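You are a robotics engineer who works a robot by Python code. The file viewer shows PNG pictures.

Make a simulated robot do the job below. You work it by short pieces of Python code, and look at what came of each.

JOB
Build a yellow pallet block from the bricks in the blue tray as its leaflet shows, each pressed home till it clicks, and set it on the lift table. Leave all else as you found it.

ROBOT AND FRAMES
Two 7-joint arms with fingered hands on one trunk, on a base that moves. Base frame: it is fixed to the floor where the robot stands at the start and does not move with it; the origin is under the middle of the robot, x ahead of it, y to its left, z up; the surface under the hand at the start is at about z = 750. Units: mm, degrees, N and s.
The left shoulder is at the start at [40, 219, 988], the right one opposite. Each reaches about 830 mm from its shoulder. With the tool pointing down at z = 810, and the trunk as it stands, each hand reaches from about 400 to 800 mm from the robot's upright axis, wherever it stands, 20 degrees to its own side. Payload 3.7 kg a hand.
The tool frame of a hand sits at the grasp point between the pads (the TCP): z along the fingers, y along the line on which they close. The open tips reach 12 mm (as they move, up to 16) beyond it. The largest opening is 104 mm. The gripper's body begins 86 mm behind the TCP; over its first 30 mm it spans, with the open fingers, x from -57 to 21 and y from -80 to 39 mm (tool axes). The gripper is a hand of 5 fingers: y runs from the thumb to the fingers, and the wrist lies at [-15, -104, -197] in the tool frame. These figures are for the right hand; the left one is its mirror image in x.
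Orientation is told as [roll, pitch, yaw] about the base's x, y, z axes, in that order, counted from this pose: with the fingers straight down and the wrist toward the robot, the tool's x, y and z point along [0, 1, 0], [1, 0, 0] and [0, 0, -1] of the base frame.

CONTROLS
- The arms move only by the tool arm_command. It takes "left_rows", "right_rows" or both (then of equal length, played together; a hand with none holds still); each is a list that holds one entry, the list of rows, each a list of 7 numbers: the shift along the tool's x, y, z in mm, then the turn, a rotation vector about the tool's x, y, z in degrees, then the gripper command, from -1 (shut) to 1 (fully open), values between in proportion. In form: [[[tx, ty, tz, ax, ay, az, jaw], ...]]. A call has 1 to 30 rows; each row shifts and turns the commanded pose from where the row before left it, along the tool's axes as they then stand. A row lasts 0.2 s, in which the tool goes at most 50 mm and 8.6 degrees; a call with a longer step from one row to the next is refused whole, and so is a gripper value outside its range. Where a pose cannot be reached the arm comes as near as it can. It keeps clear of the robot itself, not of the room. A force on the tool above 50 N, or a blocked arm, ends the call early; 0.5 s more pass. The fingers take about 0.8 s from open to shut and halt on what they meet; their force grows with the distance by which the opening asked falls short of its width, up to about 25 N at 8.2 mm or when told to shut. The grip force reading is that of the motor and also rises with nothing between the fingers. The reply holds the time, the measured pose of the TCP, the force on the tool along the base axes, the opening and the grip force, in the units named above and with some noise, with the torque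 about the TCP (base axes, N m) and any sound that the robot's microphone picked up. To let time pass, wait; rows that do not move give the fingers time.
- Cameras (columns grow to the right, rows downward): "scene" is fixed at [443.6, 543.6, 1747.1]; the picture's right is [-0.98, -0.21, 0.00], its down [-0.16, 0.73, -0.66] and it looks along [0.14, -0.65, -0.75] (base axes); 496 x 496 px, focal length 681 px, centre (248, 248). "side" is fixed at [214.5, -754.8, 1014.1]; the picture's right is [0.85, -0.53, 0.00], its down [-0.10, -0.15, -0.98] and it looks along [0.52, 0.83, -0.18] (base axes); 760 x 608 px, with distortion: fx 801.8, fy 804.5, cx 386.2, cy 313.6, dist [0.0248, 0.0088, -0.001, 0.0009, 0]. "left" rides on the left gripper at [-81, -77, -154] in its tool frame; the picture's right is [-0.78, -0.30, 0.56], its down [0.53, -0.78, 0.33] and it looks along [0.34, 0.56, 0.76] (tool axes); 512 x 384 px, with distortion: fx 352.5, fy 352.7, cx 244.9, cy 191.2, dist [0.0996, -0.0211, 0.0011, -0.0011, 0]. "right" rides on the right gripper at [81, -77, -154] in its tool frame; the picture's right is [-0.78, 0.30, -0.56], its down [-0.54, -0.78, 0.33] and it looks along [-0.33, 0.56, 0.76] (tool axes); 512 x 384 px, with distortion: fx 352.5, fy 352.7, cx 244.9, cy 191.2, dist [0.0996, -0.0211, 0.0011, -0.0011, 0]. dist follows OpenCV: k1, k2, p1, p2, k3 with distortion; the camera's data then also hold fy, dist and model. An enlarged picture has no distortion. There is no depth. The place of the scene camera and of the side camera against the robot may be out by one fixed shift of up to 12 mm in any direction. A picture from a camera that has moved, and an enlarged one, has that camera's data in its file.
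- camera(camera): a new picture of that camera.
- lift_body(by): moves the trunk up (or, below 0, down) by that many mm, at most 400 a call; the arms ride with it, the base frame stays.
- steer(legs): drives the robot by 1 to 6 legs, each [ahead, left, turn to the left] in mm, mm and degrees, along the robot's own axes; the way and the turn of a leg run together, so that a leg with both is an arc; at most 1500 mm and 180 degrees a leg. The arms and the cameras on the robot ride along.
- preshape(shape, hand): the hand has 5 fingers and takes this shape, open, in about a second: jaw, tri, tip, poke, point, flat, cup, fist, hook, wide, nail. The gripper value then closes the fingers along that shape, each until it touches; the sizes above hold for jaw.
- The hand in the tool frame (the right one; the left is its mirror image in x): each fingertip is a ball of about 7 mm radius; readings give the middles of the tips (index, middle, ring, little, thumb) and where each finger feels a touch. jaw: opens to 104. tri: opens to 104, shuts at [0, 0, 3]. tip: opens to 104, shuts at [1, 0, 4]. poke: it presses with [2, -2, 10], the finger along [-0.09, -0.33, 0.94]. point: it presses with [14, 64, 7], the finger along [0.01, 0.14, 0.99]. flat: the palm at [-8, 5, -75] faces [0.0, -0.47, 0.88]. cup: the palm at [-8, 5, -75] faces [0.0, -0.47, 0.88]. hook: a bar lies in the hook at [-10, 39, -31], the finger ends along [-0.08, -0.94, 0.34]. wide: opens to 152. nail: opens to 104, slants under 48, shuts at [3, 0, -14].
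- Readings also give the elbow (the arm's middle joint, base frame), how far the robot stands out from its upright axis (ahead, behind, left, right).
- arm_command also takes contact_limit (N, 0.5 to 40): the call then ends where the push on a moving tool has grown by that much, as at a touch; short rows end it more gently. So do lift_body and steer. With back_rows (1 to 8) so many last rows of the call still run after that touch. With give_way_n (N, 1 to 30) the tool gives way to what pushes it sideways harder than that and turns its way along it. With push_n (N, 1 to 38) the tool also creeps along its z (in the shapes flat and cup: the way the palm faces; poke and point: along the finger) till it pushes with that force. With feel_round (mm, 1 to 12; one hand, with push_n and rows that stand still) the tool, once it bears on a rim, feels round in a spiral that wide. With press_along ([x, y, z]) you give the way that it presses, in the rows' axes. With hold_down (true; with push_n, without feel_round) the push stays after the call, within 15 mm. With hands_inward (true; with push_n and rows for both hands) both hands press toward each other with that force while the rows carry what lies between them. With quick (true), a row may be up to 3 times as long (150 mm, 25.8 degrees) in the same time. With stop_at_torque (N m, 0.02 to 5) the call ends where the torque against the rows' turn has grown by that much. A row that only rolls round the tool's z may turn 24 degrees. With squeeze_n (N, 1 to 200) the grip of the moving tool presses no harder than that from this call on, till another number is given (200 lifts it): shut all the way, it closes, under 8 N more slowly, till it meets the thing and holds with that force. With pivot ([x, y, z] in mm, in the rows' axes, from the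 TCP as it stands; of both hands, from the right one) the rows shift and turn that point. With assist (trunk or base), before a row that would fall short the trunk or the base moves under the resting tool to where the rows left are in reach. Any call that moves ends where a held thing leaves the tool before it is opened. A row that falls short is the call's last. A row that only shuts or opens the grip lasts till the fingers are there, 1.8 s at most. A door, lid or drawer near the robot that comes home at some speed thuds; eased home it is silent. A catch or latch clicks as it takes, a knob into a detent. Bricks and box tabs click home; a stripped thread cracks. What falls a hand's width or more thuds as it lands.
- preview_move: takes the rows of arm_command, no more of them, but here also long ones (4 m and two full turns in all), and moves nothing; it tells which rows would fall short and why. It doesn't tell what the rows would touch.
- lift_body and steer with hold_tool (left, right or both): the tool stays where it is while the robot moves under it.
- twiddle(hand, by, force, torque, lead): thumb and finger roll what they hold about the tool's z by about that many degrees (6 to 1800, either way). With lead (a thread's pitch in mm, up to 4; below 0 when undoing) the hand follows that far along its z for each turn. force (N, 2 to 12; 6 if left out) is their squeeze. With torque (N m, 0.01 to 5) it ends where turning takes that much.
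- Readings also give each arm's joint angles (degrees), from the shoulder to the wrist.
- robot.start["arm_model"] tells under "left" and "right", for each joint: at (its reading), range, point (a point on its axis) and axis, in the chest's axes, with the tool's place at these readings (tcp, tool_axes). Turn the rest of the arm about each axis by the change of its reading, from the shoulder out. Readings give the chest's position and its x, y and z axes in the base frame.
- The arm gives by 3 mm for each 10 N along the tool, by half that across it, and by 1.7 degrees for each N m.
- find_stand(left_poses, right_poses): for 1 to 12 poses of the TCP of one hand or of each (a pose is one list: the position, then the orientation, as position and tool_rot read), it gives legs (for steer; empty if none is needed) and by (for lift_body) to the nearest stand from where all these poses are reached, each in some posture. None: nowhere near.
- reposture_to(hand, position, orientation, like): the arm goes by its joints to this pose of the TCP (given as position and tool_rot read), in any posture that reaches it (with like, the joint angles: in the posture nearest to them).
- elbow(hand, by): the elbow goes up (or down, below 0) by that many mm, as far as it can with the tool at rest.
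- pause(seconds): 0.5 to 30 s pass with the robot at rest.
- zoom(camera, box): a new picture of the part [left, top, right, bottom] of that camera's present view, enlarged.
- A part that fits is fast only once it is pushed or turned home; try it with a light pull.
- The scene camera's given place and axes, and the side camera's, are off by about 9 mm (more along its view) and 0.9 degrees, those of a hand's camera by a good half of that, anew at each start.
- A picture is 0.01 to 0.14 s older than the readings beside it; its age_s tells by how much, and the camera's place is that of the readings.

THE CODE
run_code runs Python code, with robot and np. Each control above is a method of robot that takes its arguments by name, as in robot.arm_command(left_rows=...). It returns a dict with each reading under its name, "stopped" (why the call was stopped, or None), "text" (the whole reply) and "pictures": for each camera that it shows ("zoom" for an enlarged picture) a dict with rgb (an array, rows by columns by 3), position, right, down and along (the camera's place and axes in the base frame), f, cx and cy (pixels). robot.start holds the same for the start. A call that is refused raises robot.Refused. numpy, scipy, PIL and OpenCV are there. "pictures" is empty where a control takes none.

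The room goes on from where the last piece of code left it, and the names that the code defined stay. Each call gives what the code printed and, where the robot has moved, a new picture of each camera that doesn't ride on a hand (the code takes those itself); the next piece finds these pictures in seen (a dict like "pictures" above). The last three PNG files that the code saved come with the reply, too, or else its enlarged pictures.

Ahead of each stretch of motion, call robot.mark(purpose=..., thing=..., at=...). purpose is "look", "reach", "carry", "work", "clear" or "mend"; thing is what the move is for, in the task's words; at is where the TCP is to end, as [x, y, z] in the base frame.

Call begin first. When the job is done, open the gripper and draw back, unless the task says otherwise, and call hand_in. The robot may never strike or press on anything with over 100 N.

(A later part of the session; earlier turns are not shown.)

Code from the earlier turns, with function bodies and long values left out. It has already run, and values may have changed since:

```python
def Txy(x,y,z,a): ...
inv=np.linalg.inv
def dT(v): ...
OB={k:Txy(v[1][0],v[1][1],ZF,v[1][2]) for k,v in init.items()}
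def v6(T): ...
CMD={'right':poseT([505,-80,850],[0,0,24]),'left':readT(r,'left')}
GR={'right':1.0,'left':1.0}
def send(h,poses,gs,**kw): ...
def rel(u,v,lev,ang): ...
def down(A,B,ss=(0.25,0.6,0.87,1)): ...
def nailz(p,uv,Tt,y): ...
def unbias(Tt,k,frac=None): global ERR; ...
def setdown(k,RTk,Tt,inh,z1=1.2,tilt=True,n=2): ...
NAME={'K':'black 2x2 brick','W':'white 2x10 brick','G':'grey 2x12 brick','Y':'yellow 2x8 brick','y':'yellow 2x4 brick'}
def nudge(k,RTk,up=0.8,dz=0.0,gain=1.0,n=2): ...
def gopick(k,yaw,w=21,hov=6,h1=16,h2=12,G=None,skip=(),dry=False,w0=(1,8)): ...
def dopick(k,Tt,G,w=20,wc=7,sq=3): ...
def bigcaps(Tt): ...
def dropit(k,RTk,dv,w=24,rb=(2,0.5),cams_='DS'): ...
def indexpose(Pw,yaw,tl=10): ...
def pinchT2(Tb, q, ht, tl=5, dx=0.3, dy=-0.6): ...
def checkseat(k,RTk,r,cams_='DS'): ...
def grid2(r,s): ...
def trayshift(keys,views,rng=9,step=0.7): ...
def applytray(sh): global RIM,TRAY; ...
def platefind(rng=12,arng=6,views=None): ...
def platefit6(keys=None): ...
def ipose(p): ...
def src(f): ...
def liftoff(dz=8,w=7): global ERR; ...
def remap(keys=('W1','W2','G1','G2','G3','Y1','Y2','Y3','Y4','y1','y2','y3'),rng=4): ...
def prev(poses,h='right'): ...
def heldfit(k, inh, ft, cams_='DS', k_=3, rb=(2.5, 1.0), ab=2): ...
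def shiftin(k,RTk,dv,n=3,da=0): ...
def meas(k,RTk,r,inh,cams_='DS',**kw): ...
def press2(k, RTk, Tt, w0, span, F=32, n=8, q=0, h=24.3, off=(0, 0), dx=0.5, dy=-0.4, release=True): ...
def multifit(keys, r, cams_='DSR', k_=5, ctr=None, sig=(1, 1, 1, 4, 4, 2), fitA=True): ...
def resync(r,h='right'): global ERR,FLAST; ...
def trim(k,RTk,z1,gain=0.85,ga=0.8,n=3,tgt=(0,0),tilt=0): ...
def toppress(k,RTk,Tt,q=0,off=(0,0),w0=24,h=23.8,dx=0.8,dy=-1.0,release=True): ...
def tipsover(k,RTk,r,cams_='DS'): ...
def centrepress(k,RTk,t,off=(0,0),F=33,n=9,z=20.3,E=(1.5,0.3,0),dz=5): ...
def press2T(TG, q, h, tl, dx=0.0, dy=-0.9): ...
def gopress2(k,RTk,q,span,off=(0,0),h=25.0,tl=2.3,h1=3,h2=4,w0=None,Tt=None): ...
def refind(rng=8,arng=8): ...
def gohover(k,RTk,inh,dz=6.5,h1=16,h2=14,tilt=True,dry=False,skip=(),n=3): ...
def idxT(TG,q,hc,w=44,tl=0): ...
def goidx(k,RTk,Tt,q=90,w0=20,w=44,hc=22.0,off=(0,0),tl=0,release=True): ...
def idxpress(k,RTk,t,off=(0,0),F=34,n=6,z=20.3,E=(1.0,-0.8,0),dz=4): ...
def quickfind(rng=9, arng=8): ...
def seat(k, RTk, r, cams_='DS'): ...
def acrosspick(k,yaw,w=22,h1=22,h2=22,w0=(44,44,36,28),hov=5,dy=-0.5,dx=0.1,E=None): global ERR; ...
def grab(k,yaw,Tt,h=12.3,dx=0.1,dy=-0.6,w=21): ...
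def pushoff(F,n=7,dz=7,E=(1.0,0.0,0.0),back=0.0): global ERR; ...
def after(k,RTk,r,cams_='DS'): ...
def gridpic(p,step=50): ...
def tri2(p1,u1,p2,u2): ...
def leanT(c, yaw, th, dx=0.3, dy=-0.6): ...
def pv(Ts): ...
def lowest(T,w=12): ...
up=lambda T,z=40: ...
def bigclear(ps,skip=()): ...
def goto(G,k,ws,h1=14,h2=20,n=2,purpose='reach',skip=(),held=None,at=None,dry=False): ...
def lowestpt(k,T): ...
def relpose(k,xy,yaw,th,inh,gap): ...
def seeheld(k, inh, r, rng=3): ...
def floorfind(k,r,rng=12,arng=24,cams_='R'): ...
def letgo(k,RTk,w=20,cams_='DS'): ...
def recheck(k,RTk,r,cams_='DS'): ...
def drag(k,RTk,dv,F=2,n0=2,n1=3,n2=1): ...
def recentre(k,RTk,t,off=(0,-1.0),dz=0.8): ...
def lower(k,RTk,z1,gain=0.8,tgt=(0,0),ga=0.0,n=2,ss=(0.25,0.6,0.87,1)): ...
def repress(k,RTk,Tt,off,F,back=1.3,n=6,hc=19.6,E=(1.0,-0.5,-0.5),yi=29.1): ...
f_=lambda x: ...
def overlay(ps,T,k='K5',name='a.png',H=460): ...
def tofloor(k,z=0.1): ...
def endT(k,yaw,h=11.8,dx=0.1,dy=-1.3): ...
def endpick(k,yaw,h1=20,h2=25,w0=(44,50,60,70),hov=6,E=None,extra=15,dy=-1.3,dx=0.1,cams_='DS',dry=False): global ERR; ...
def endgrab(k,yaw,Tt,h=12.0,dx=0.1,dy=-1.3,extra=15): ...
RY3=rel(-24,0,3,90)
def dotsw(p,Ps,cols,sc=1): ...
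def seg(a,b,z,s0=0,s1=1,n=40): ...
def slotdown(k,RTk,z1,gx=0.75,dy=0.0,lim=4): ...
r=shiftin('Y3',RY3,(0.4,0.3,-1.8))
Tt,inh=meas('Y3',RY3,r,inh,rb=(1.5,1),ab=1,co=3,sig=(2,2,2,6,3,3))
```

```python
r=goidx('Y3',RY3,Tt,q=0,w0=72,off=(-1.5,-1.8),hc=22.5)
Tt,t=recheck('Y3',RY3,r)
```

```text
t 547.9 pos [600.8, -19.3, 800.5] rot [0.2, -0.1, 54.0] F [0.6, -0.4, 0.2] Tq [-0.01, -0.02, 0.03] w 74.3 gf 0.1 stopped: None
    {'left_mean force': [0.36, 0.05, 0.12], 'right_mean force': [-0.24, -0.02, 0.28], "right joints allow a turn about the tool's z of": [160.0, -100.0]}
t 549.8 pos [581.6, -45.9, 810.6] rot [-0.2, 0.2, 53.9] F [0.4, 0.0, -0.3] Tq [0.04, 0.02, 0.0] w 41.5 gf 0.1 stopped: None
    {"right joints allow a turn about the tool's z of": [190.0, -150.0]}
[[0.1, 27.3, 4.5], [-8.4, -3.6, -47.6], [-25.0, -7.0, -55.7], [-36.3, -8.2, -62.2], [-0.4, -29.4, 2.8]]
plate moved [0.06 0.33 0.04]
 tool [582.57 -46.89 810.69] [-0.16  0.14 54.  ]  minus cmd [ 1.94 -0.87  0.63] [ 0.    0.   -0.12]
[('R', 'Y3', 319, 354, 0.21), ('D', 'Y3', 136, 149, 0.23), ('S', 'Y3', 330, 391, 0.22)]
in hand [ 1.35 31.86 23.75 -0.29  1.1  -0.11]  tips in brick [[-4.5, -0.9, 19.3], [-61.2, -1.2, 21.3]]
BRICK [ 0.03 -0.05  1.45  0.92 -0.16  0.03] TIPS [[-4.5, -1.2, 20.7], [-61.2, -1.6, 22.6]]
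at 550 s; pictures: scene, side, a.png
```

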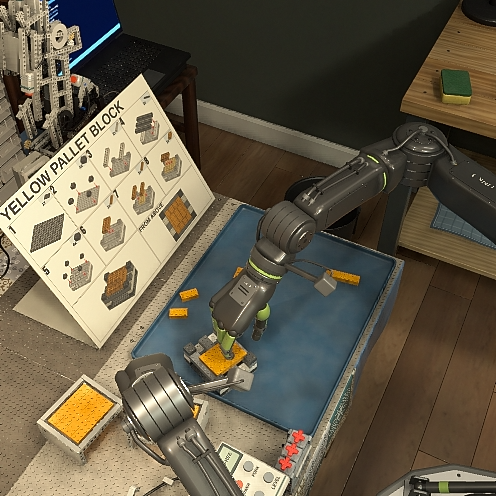

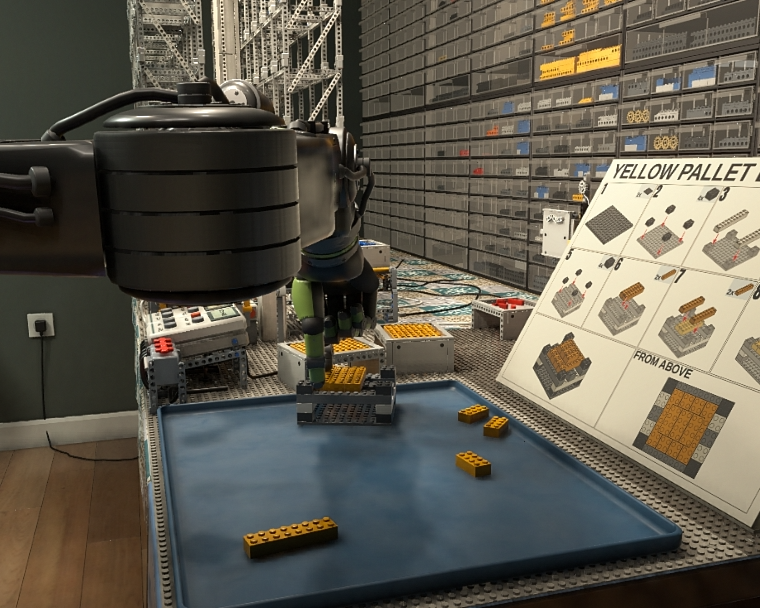

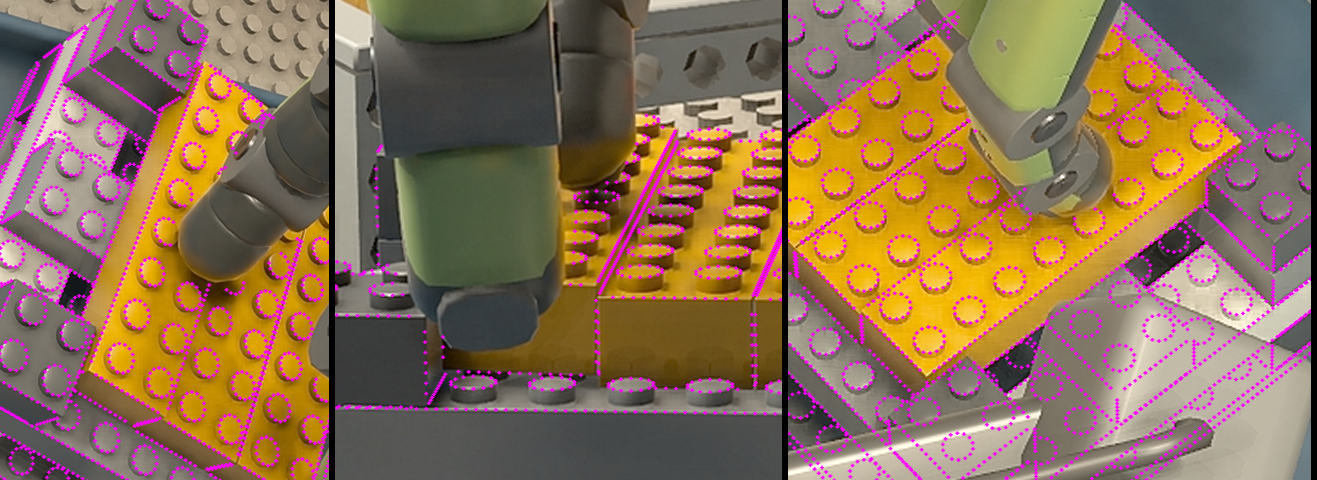

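```python
robot.mark(purpose='work',thing=NAME['Y'],at=(CMD['right'][:3,3]-[0,0,3]).tolist())
r=pushoff(37,n=7,E=(1.0,-0.5,-0.5),dz=8,back=3.0)
Tt=after('Y3',RY3,r)
```

```text
t 551.7 pos [582.2, -46.7, 806.1] rot [-0.6, -3.3, 54.0] F [-2.8, -3.0, 35.5] Tq [0.91, -0.52, 0.06] w 42.1 gf 0.2 stopped: None
    {'left_mean force': [0.17, -0.55, -0.23], 'right_mean force': [-1.27, -1.04, 32.91], 'right_touch': [[2.7, 29.1, 11.7], None, None, None, None], "right joints allow a turn about the tool's z of": [180.0, -150.0], 'heard': 'click'}
[[0.1, 27.3, 4.5], [-8.4, -3.6, -47.6], [-25.0, -7.0, -55.7], [-36.3, -8.2, -62.2], [-0.2, -29.4, 2.8]]
t 552.8 pos [580.3, -47.9, 813.5] rot [-0.2, 0.1, 54.0] F [-0.2, 0.3, 0.1] Tq [-0.02, -0.03, 0.0] w 45.3 gf 0.1 stopped: None
    {"right joints allow a turn about the tool's z of": [190.0, -150.0]}
[(2719, 0.0, [2.0, 1.0]), (2405, 1.4, [2.0, 1.0]), (1924, -1.3, [2.0, 1.0])]
[('R', 'A', 1766, 2052, 0.33), ('D', 'A', 3211, 3450, 0.36), ('S', 'A', 2292, 3083, 0.31)]
plate moved [ 0.1  -0.38  0.37]
 tool [582.22 -49.01 813.45] [-0.18  0.06 54.01]  minus cmd [ 1.92 -1.11 -0.05] [-0.02 -0.07 -0.1 ]
[(452, (0, 0, 0)), (334, (0.7, 0, 1.2)), (322, (0.7, 0, -1.2)), (304, (0.7, -5, 0)), (234, (1.45, 0, 0)), (232, (0.7, 5, 0))]
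[('R', 'Y3', 334, 369, 0.19), ('D', 'Y3', 165, 177, 0.25), ('S', 'Y3', 360, 393, 0.27)]
PLATE [621.71 -34.16 -35.5 ] SEAT [ 0.01 -0.03 -0.06 -0.38 -0.02  0.02]
Y3 flush
at 553 s; pictures: scene, side, a.png
```

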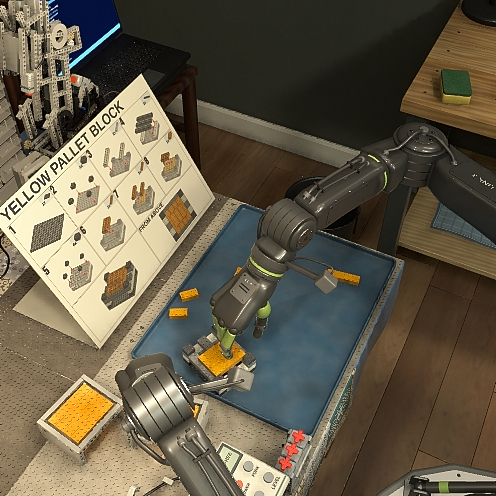

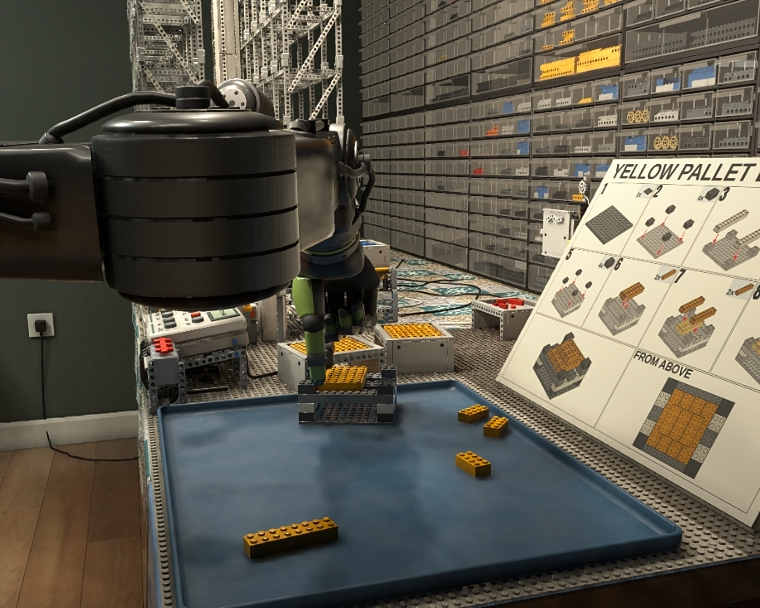

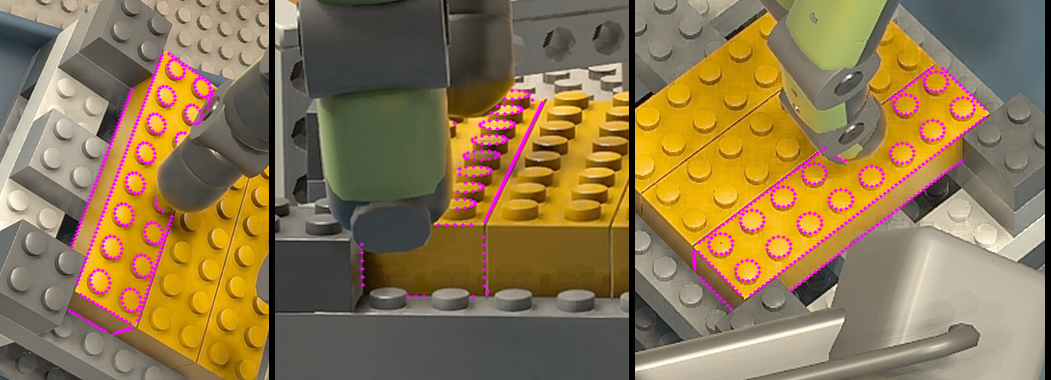

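```python
sh=remap(('Y2','y1','y2','y3'),rng=3)
RY2=rel(24,0,3,90)
r,Tt=endpick('Y2',-5,h1=18,h2=42,dx=-0.7,hov=8,E=(1.5,-0.5,0.3),w0=(44,44,50,60,70))
```

```text
{'Y2': ([0.0, 0.0], 2.4), 'y1': ([0.0, 0.0], 2.1), 'y2': ([0.0, 0.5], 2.1), 'y3': ([0.0, 0.0], 1.9)}
15 [ 0.    0.   -5.31] [(5.7, 'Y3'), (9.3, 'Y3'), (12.5, 'Y3'), (15.6, 'Y1'), (17.5, 'Y1'), (28.8, 'Y1'), (49.4, 'G3'), (72.2, 'G3'), (67.9, 'Y2'), (51.3, 'Y2'), (37.3, 'Y2'), (27.0, 'Y2'), (20.7, 'Y2'), (14.5, 'Y2'), (7.3, 'Y2')] (43, 'Y2')
every row is in reach
t 556.3 pos [439.8, -271.9, 775.6] rot [0.0, 0.1, -5.6] F [-0.1, 0.2, -0.3] Tq [0.03, 0.01, 0.0] w 80.3 gf 0.0 stopped: None
    {'left_mean force': [0.13, 0.22, -0.09], 'right_mean force': [0.41, -0.04, -0.58], "right joints allow a turn about the tool's z of": [100.0, -230.0]}
[[0.4, 46.8, 3.8], [-8.4, -3.6, -47.6], [-25.0, -7.0, -55.7], [-36.3, -8.2, -62.2], [-0.4, -46.9, 3.2]]
[('R', 'Y2', 424, 467, 0.26), ('D', 'Y2', 417, 428, 0.18), ('S', 'Y2', 418, 459, 0.31)]
Y2 moved [0.28 0.01 0.   0.   0.   0.07]
 tool [ 441.37 -272.31  774.96] [ 0.17 -0.04 -5.58]  minus cmd [ 0.71 -2.28  1.67] [ 0.17 -0.04 -0.27]
tips in brick [[47.2, -1.0, 17.8], [-46.5, -1.3, 18.3]] TCP over floor 21.57
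at 556 s; pictures: scene, side, a.png
```

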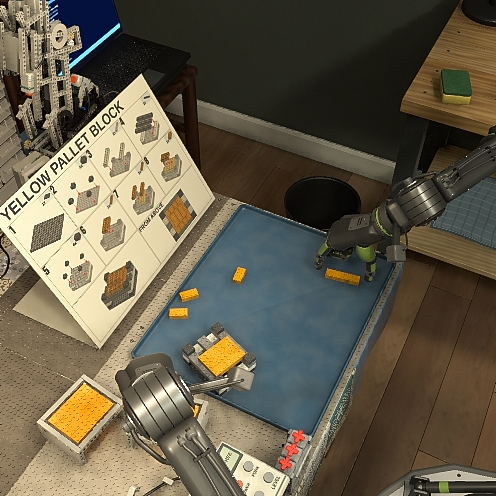

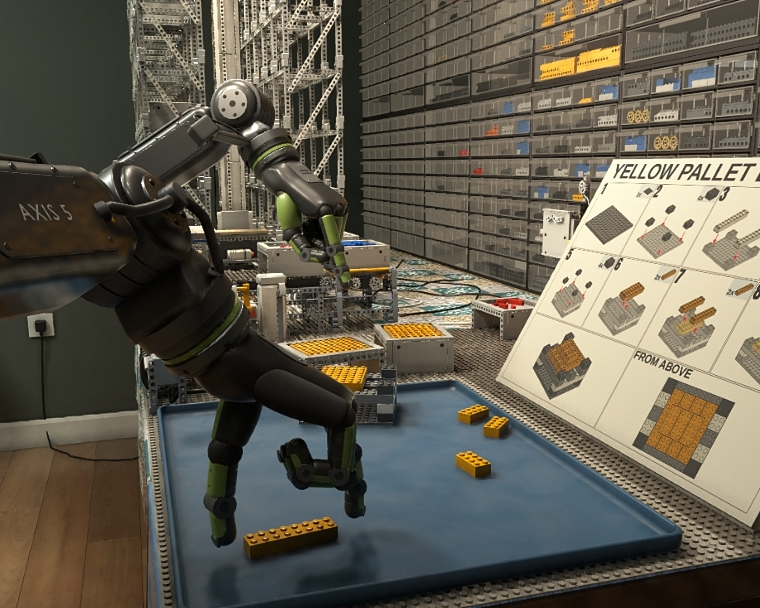

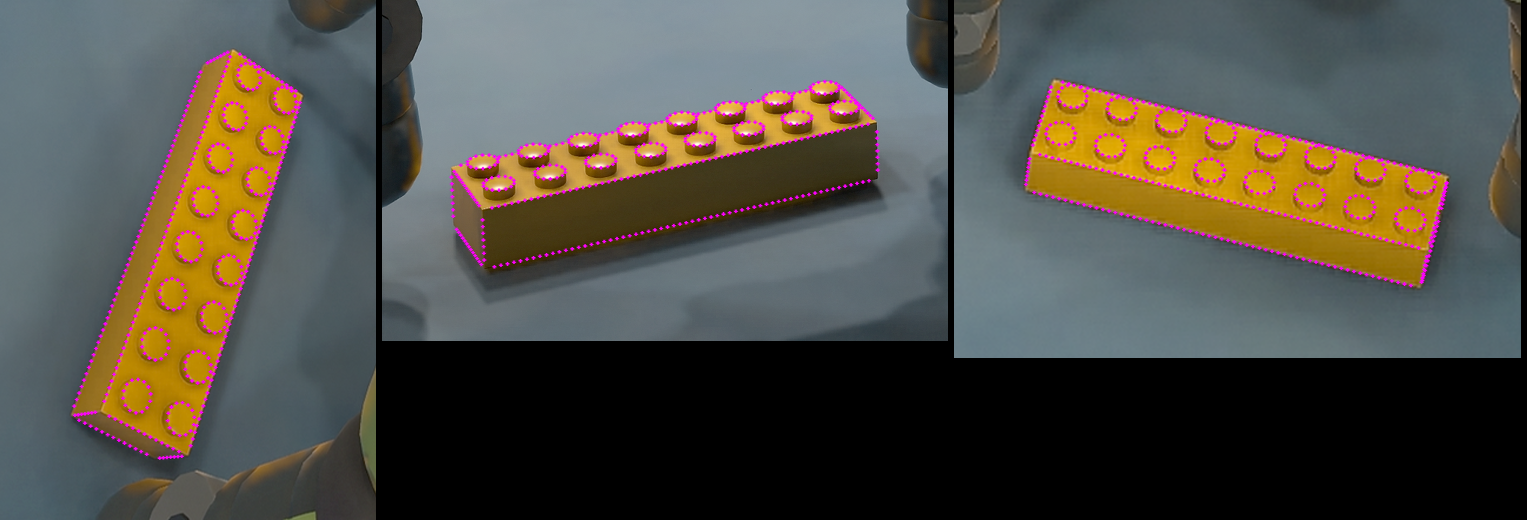

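```python
r,Tt,inh=endgrab('Y2',-5,Tt,h=12.4,dx=-0.4)
WH=62;ERR=np.array([1.8,-1.5,0.8])
ps=gohover('Y2',RY2,inh,dz=15.5,h1=60,h2=26,tilt=False,dry=True)
```

```text
t 558.1 pos [440.6, -267.7, 764.3] rot [0.0, 0.0, -5.2] F [0.5, -0.2, 2.7] Tq [0.01, -0.05, -0.07] w 62.7 gf 3.3 stopped: None
    {'left_mean force': [-0.21, 0.14, -0.04], 'right_mean force': [0.49, -0.36, 1.59], 'right_touch': [[2.1, 39.7, 7.1], None, None, None, [1.8, -33.2, 5.5]], "right joints allow a turn about the tool's z of": [100.0, -230.0]}
[[0.0, 40.0, 3.7], [-8.8, -4.5, -48.6], [-23.5, -7.5, -57.1], [-35.8, -8.7, -62.7], [-0.2, -37.6, 3.2]]
[('R', 'Y2', 384, 436, 0.15)]
in hand [-2.1   2.16 11.16  0.21 -0.36  1.06]  tips in brick [[37.8, 2.8, 7.6], [-39.8, 1.1, 7.8]]
17 [ 0.    0.   55.56] [(24.4, 'rim'), (26.4, 'rim'), (32.5, 'rim'), (42.8, 'rim'), (55.1, 'rim'), (68.3, 'rim'), (82.1, 'rim'), (92.7, 'y3'), (70.1, 'K7'), (46.7, 'K7'), (28.5, 'K7'), (24.2, 'K7'), (22.6, 'Y4'), (19.0, 'Y4'), (13.9, 'Y4'), (9.9, 'Y4'), (4.0, 'Y4')]
every row is in reach
at 558 s; pictures: scene, side, a.png
```

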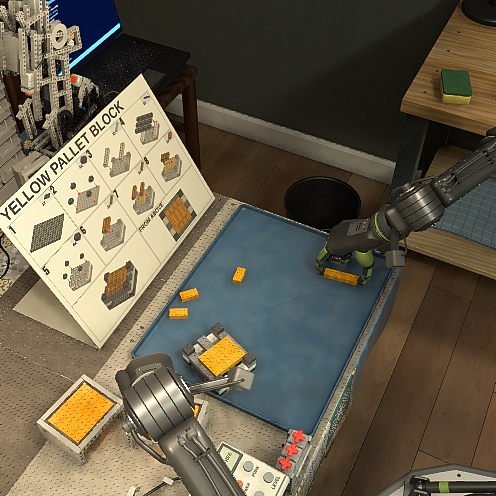

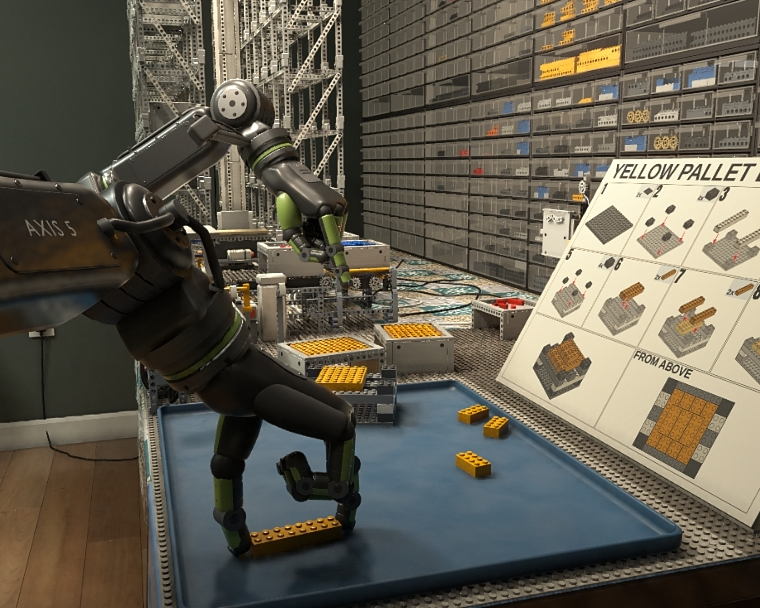

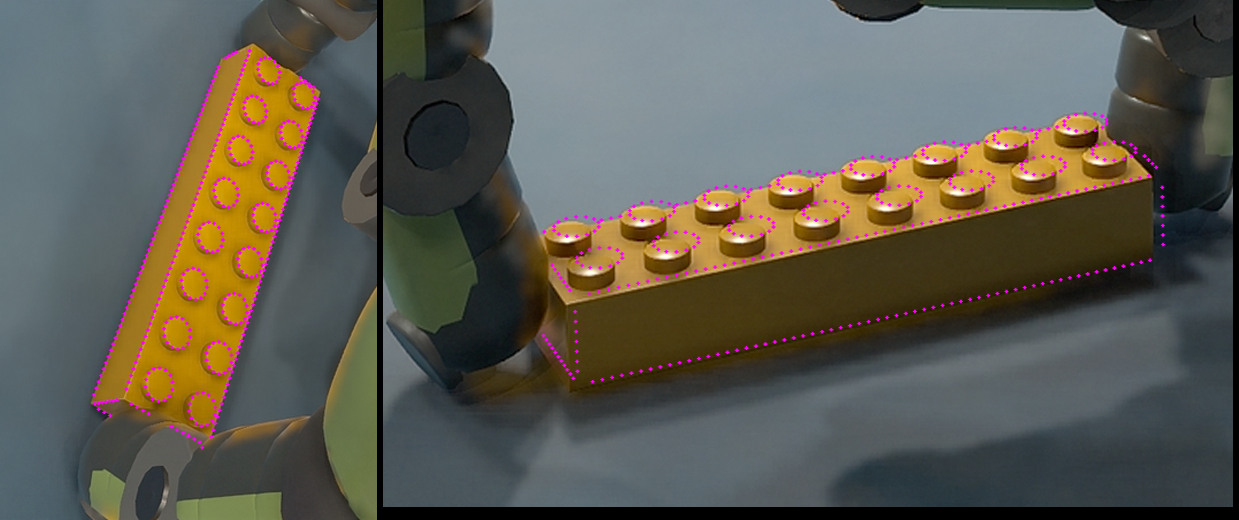

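```python
r=gohover('Y2',RY2,inh,dz=15.5,h1=55,h2=24,tilt=False)
Tt,inh=meas('Y2',RY2,r,inh,rb=(2.5,1.5),ab=1.5,co=4.5,sig=(2,2,2,8,4,3))
```

```text
17 [ 0.    0.   55.56] [(24.4, 'rim'), (26.4, 'rim'), (31.8, 'rim'), (41.3, 'rim'), (53.3, 'rim'), (66.8, 'rim'), (80.5, 'rim'), (90.6, 'y3'), (68.7, 'K7'), (43.6, 'K7'), (26.0, 'K7'), (21.7, 'K7'), (20.5, 'Y4'), (17.4, 'Y4'), (12.7, 'Y4'), (9.3, 'Y4'), (4.0, 'Y4')]
every row is in reach
t 562.4 pos [637.3, -49.4, 812.5] rot [-0.2, 0.0, 55.5] F [-0.7, 0.3, 0.4] Tq [-0.03, 0.01, 0.0] w 61.9 gf 3.5 stopped: None
    {'left_mean force': [-0.15, -0.43, -0.11], 'right_mean force': [0.08, 0.22, -0.18], 'right_touch': [[0.6, 34.0, 4.4], None, None, None, [0.1, -30.9, 3.0]], "right joints allow a turn about the tool's z of": [170.0, -70.0]}
[[0.0, 39.5, 4.4], [-8.5, -2.7, -53.2], [-25.0, -7.1, -60.9], [-36.1, -6.9, -66.1], [-0.1, -35.6, 2.7]]
plate moved [0.01 0.02 0.  ]
 tool [638.03 -48.88 811.47] [-0.17 -0.1  55.41]  minus cmd [ 1.77 -2.    0.2 ] [-0.17 -0.1  -0.15]
[('R', 'Y2', 382, 416, 0.24), ('D', 'Y2', 187, 192, 0.33), ('S', 'Y2', 353, 395, 0.38)]
in hand [-2.62  2.54 11.76 -0.12 -0.16  1.04]  tips in brick [[36.9, 3.3, 7.3], [-38.2, 1.8, 9.1]]
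OFFSET [-0.04 -0.83 14.33 -0.33 -0.23 -0.13]
at 562 s; pictures: scene, side, a.png
```

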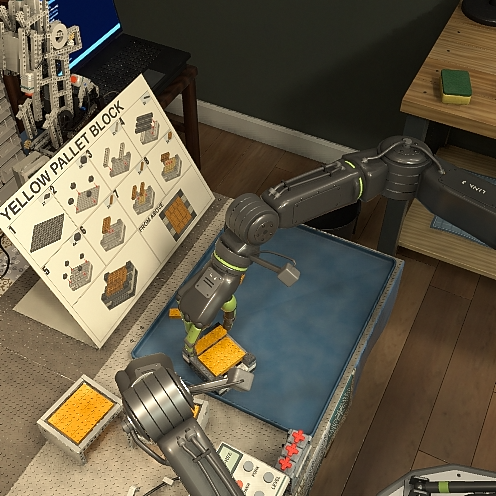

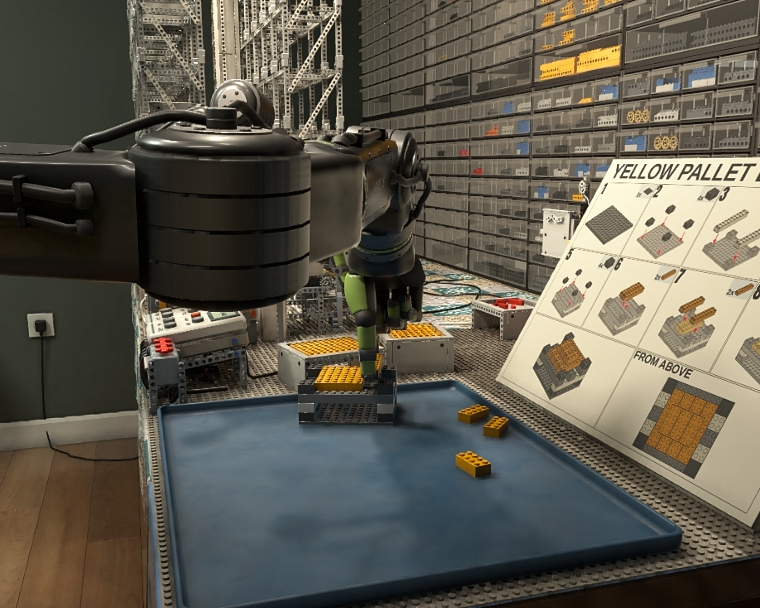

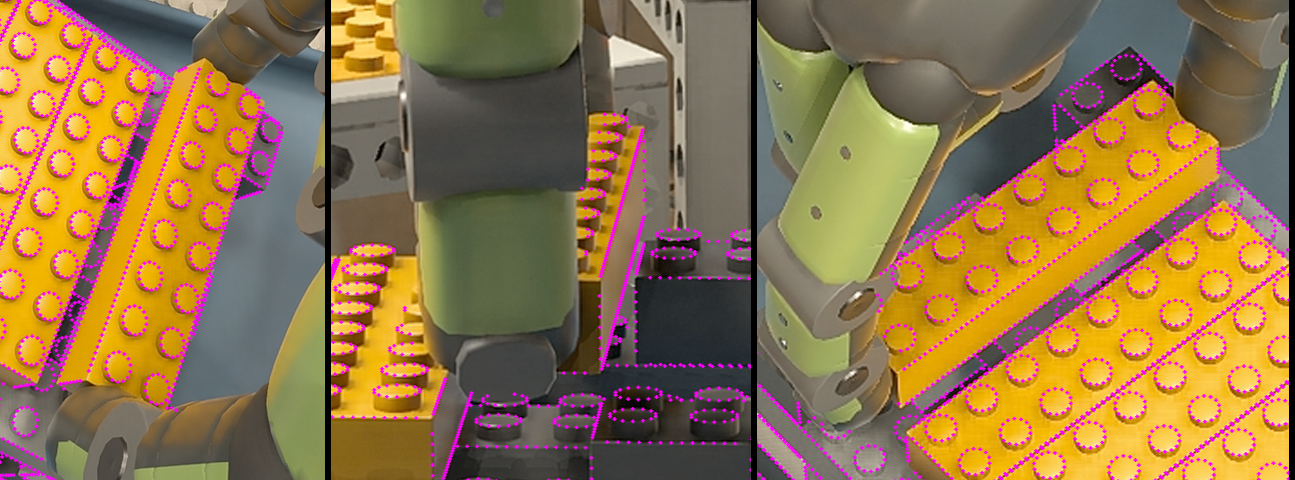

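```python
r=lower('Y2',RY2,10.3,gain=0.65,ga=0.0)
Tt,inh=meas('Y2',RY2,r,inh,rb=(1.5,1),ab=1,co=3.5,sig=(2,2,2,6,3,3))
```

```text
t 563.6 pos [636.2, -48.8, 807.3] rot [-0.2, 0.0, 55.5] F [0.5, 0.4, 0.1] Tq [0.01, 0.03, 0.0] w 61.9 gf 3.0 stopped: None
    {'left_mean force': [-0.07, -0.18, -0.22], 'right_mean force': [-0.07, -0.28, -0.1], 'right_touch': [[1.0, 34.5, 4.1], None, None, None, [-0.6, -30.2, 4.0]], "right joints allow a turn about the tool's z of": [170.0, -70.0]}
plate moved [0.01 0.   0.01]
 tool [636.74 -49.19 807.03] [-0.18 -0.11 55.41]  minus cmd [ 0.91 -2.65 -0.21] [-0.18 -0.11 -0.15]
[('R', 'Y2', 382, 417, 0.25), ('D', 'Y2', 184, 190, 0.29), ('S', 'Y2', 359, 395, 0.41)]
in hand [-2.58  2.49 11.65 -0.07 -0.23  1.06]  tips in brick [[37.0, 3.2, 7.2], [-38.1, 1.7, 9.0]]
OFFSET [-1.1   0.07 10.   -0.39 -0.2  -0.15]
at 564 s; pictures: scene, side, a.png
```

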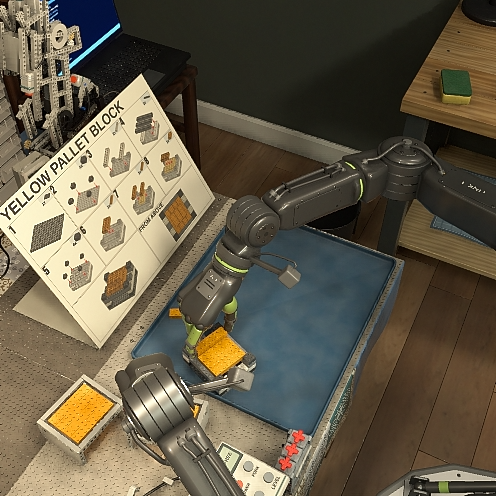

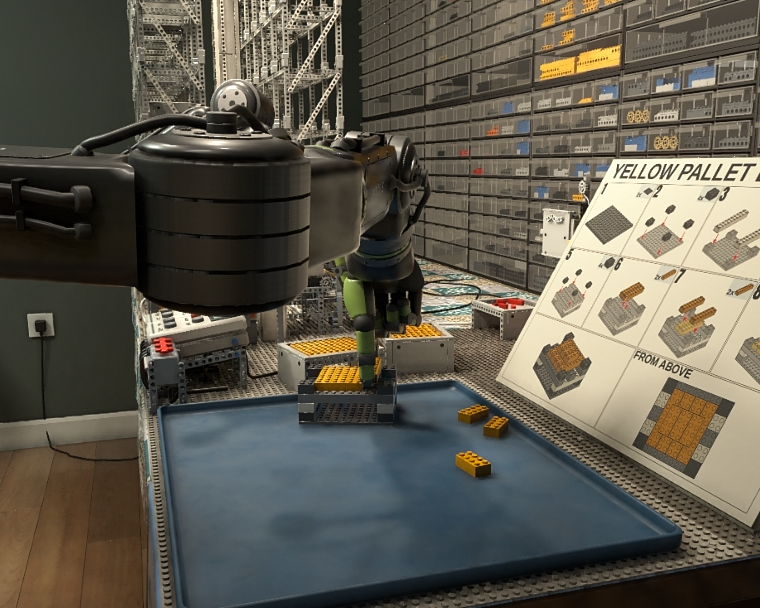

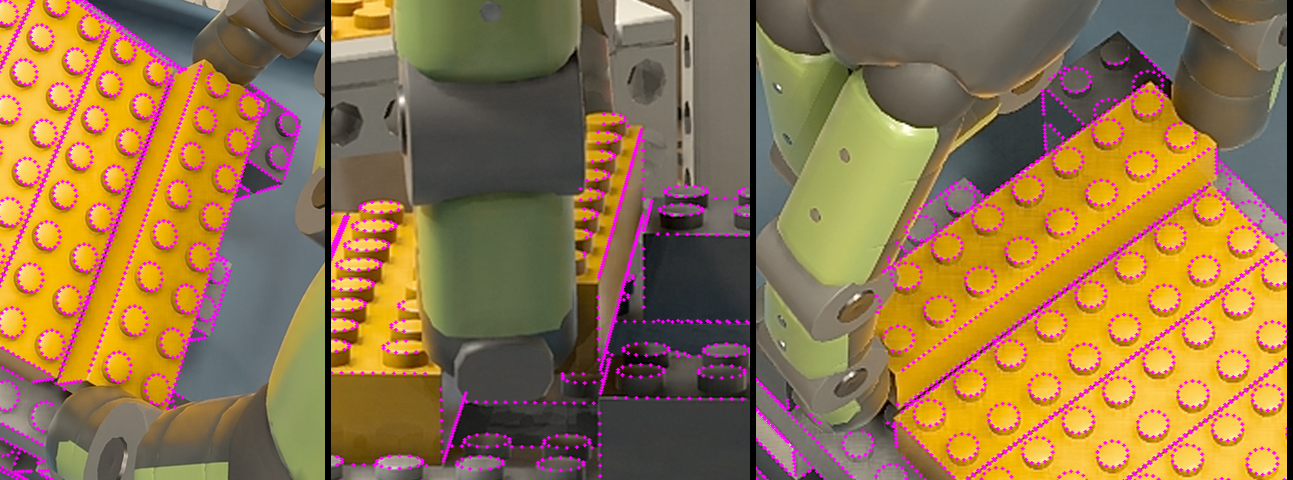

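```python
def slotdown(k,RTk,z1,gx=0.75,dy=0.0,sched=((0.17,0.1),(0.35,0.7),(0.65,1),(0.92,1),(1,1),(1,1),(1,1))):
    TG=OB['P']@RTk;o=v6(inv(TG)@OB[k]);A=CMD['right'];dz=z1-o[2];ps=[]
    for sz,sx in sched:
        ps.append(Txy(*(TG[:3,:3]@np.array([-gx*o[0]*sx,dy,dz*sz])),0)@A)
    robot.mark(purpose='carry',thing=NAME[k[0]],at=ps[-1][:3,3].tolist())
    return send('right',ps,GR['right'])
r=slotdown('Y2',RY2,2.3,gx=0.55)
Tt,inh=meas('Y2',RY2,r,inh,rb=(1.5,2),ab=1,co=3.5,sig=(2,2,3,8,3,3))
```

```text
t 565.1 pos [636.5, -47.2, 799.5] rot [-0.2, 0.0, 55.5] F [0.8, -0.6, 0.5] Tq [0.04, 0.02, -0.01] w 61.9 gf 3.1 stopped: None
    {'left_mean force': [0.18, -0.29, -0.34], 'right_mean force': [0.57, -0.5, 0.27], 'right_touch': [[-0.7, 33.7, 4.6], None, None, None, [-0.3, -30.3, 3.2]], "right joints allow a turn about the tool's z of": [170.0, -70.0]}
plate moved [-0.07 -0.04  0.01]
 tool [637.28 -47.25 799.  ] [-0.17 -0.11 55.41]  minus cmd [ 1.09 -1.19 -0.54] [-0.17 -0.11 -0.15]
[('R', 'Y2', 318, 347, 0.25), ('D', 'Y2', 152, 156, 0.27), ('S', 'Y2', 277, 325, 0.4)]
in hand [-3.15  2.45 11.53 -0.13 -0.67  0.89]  tips in brick [[37.0, 3.3, 7.7], [-38.1, 2.4, 8.9]]
OFFSET [ 0.8   0.13  2.12 -0.82 -0.26  0.  ]
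at 565 s; pictures: scene, side, a.png
```

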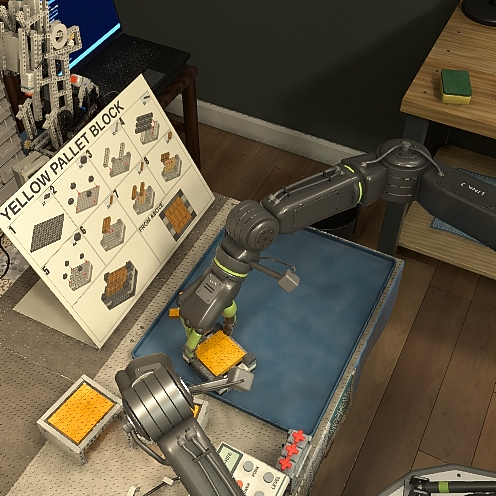

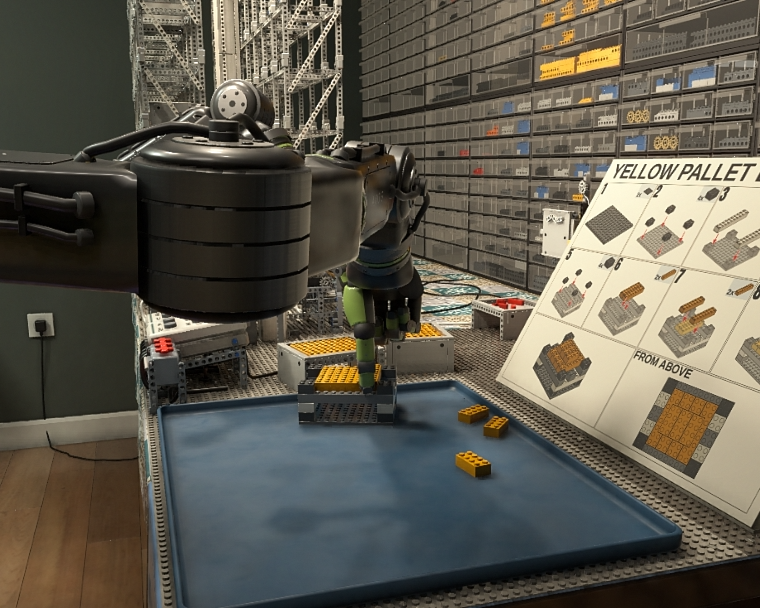

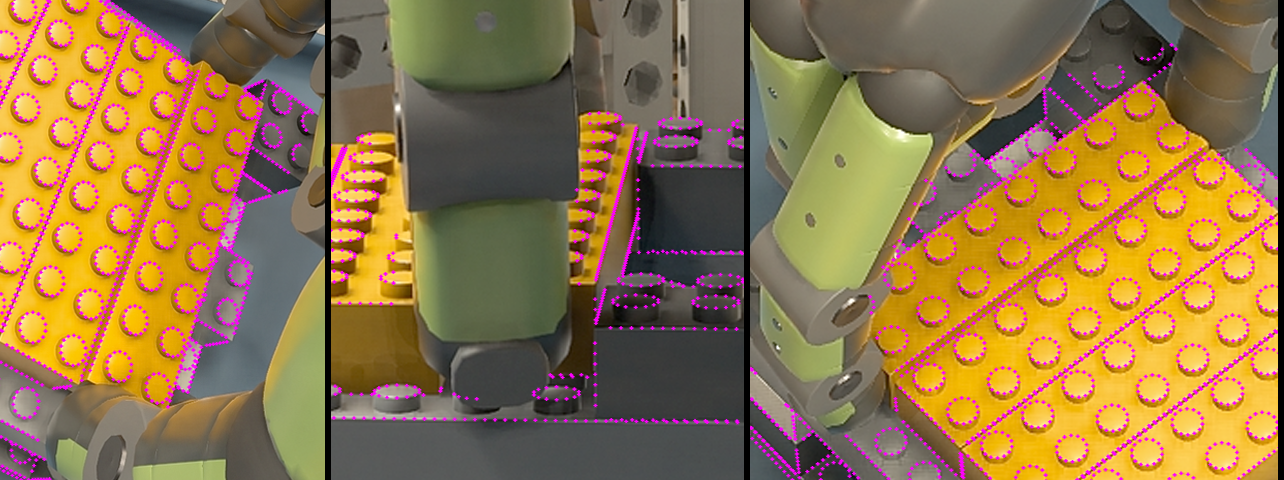

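```python
r=shiftin('Y2',RY2,(-0.35,-0.2,-0.9))
Tt,inh=meas('Y2',RY2,r,inh,rb=(1.5,1),ab=1,co=3,sig=(2,2,2,6,3,3))
```

```text
t 565.8 pos [636.5, -48.1, 798.8] rot [-0.2, 0.0, 55.5] F [0.2, 0.4, 1.6] Tq [-0.03, 0.02, -0.02] w 61.9 gf 2.9 stopped: None
    {'left_mean force': [-0.03, 0.04, -0.13], 'right_mean force': [0.25, 0.03, 0.91], 'right_touch': [[0.6, 33.9, 3.9], None, None, None, [-0.2, -29.9, 3.5]], "right joints allow a turn about the tool's z of": [170.0, -70.0]}
plate moved [-0.1  -0.02  0.01]
 tool [637.15 -47.58 798.23] [-0.17 -0.11 55.42]  minus cmd [ 1.01 -1.13 -0.41] [-0.17 -0.11 -0.14]
[('R', 'Y2', 321, 346, 0.19), ('D', 'Y2', 144, 151, 0.26), ('S', 'Y2', 288, 329, 0.27)]
in hand [-2.95  2.51 11.33  0.2  -0.53  0.9 ]  tips in brick [[36.9, 3.2, 7.7], [-38.2, 2.2, 8.5]]
OFFSET [ 0.53  0.14  1.55 -0.69  0.08 -0.01]
at 566 s; pictures: scene, side, a.png
```

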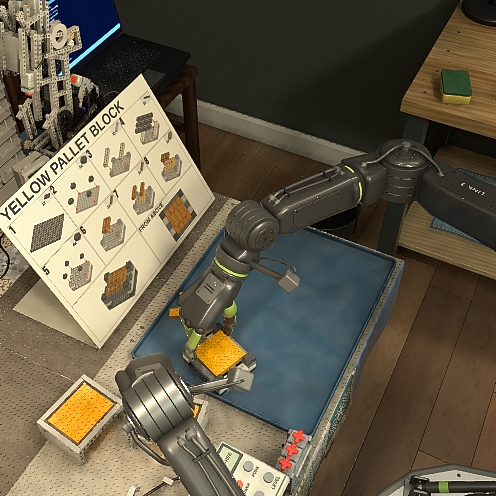

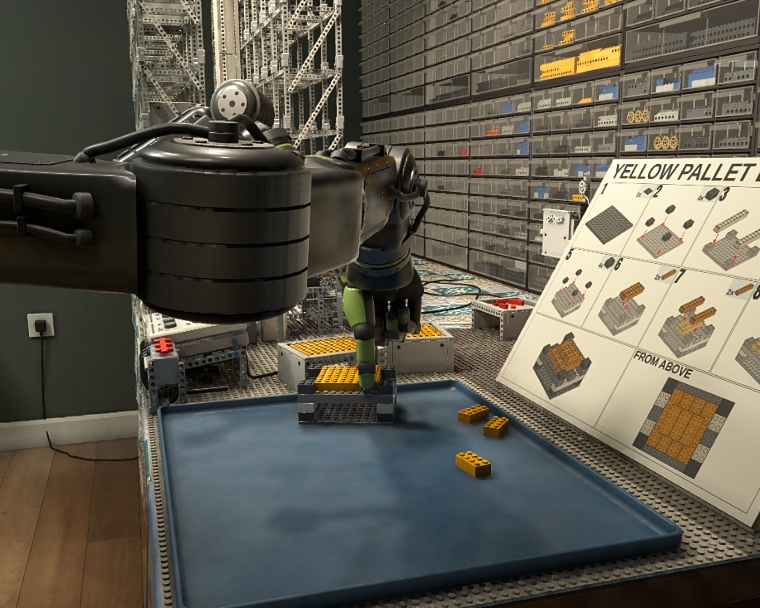

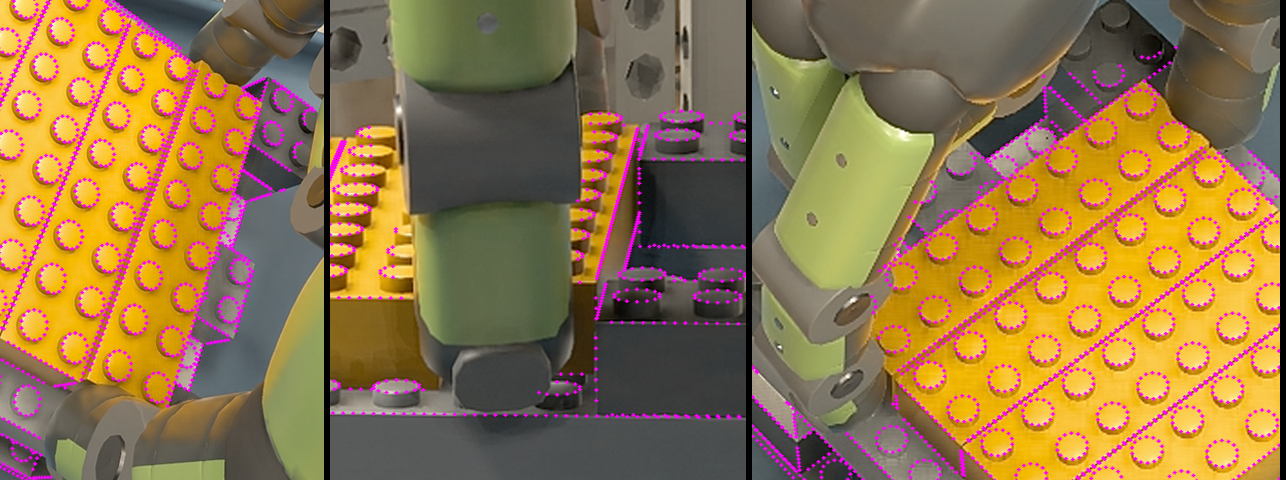

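```python
r=shiftin('Y2',RY2,(-0.5,-0.1,0.1))
Tt,inh=meas('Y2',RY2,r,inh,rb=(1.5,1),ab=1,co=3,sig=(2,2,2,6,3,3))
```

```text
t 566.5 pos [636.5, -46.9, 798.7] rot [-0.2, 0.0, 55.5] F [0.8, 0.8, 1.0] Tq [-0.01, -0.03, 0.0] w 61.8 gf 2.7 stopped: None
    {'left_mean force': [0.1, -0.27, 0.42], 'right_mean force': [1.27, 0.3, 1.27], 'right_touch': [[-1.4, 34.5, 4.9], None, None, None, [0.3, -30.2, 4.6]], "right joints allow a turn about the tool's z of": [170.0, -70.0]}
plate moved [-0.02  0.03  0.03]
 tool [636.48 -48.01 797.8 ] [-0.2  -0.13 55.42]  minus cmd [ 0.54 -1.09 -0.94] [-0.2  -0.13 -0.14]
[('R', 'Y2', 316, 353, 0.19), ('D', 'Y2', 141, 147, 0.2), ('S', 'Y2', 277, 328, 0.21)]
in hand [-3.43  2.75 11.02  0.18 -1.94  0.87]  tips in brick [[36.9, 3.3, 7.0], [-38.4, 2.5, 8.3]]
OFFSET [-0.01 -0.06  1.4  -2.13  0.01 -0.01]
at 567 s; pictures: scene, side, a.png
```

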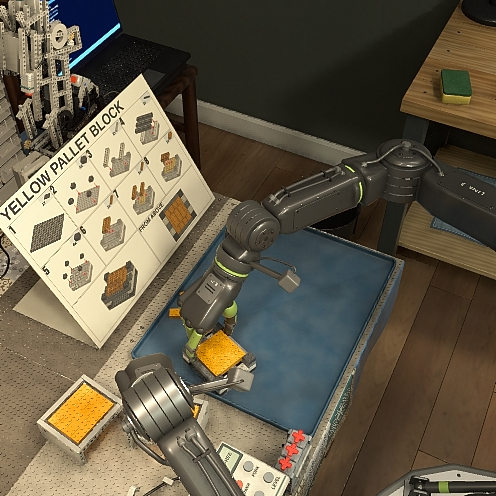

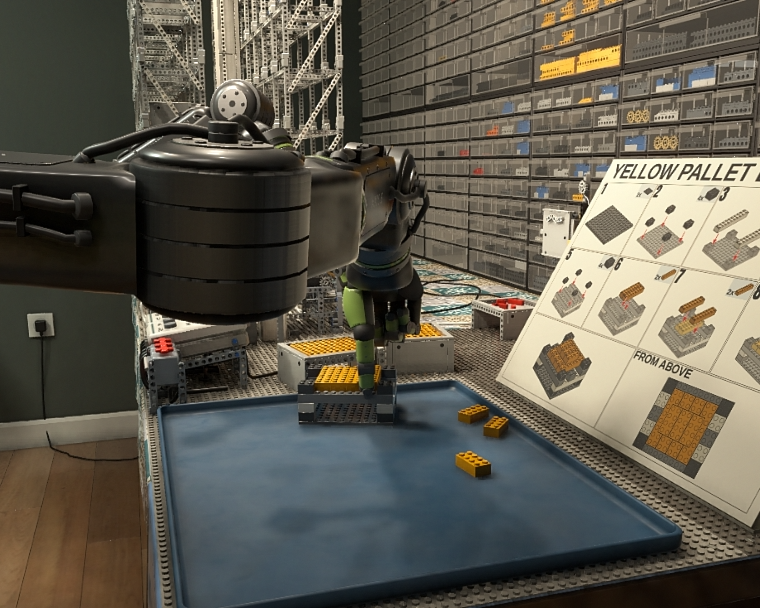

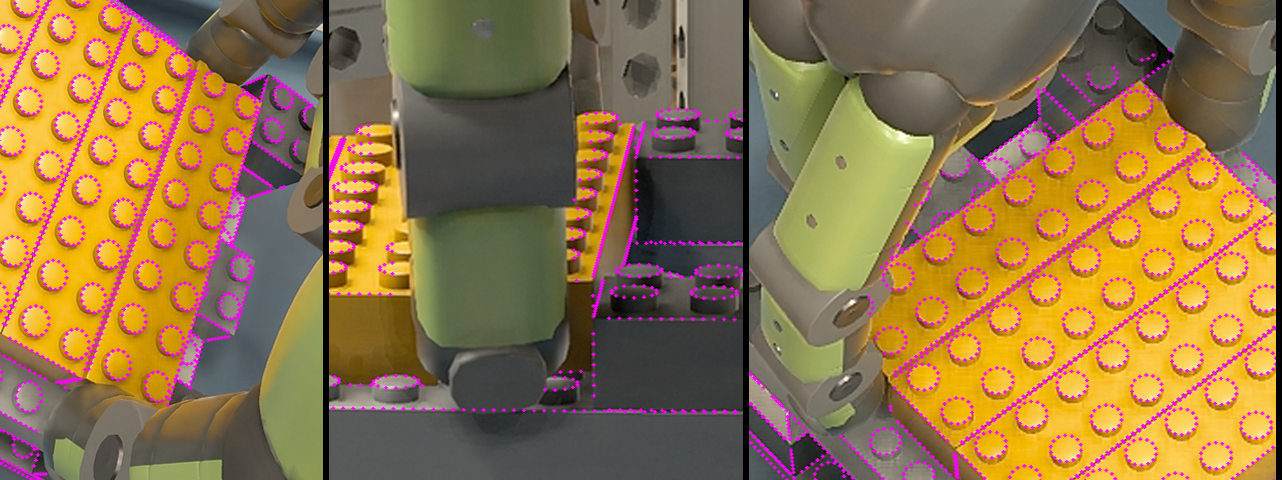

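```python
r=goidx('Y2',RY2,Tt,q=0,w0=71,off=(-1.0,-2.5),hc=23)
Tt,t=recheck('Y2',RY2,r)
```

```text
t 567.8 pos [636.4, -47.4, 798.4] rot [-0.2, 0.0, 55.5] F [0.1, -0.4, -0.1] Tq [-0.03, 0.01, 0.02] w 70.4 gf 0.1 stopped: None
    {'left_mean force': [0.11, -0.08, -0.19], 'right_mean force': [0.11, 0.22, 0.25], "right joints allow a turn about the tool's z of": [170.0, -70.0]}
t 569.7 pos [624.1, -74.5, 813.4] rot [0.1, 0.4, 54.4] F [0.1, 0.2, -0.4] Tq [-0.03, 0.0, 0.0] w 38.8 gf 0.0 stopped: None
    {"right joints allow a turn about the tool's z of": [180.0, -80.0]}
[[0.8, 24.2, 3.9], [-8.6, -4.0, -47.9], [-25.0, -7.4, -56.3], [-36.2, -7.2, -62.9], [1.0, -27.3, 2.8]]
plate moved [ 0.02 -0.03  0.  ]
 tool [625.09 -75.67 813.16] [ 0.15  0.16 54.44]  minus cmd [ 0.24 -3.06 -0.09] [-0.04  0.01 -0.26]
[('R', 'Y2', 312, 340, 0.2), ('D', 'Y2', 94, 98, 0.34), ('S', 'Y2', 332, 362, 0.22)]
in hand [ 3.33 32.02 26.34 -0.14 -1.46 -0.04]  tips in brick [[-7.8, -3.1, 22.4], [-59.3, -2.9, 23.6]]
BRICK [ 0.01 -0.04  1.38 -1.3   0.03 -0.07] TIPS [[-7.7, -2.6, 23.8], [-59.2, -2.3, 25.1]]
at 570 s; pictures: scene, side, a.png
```

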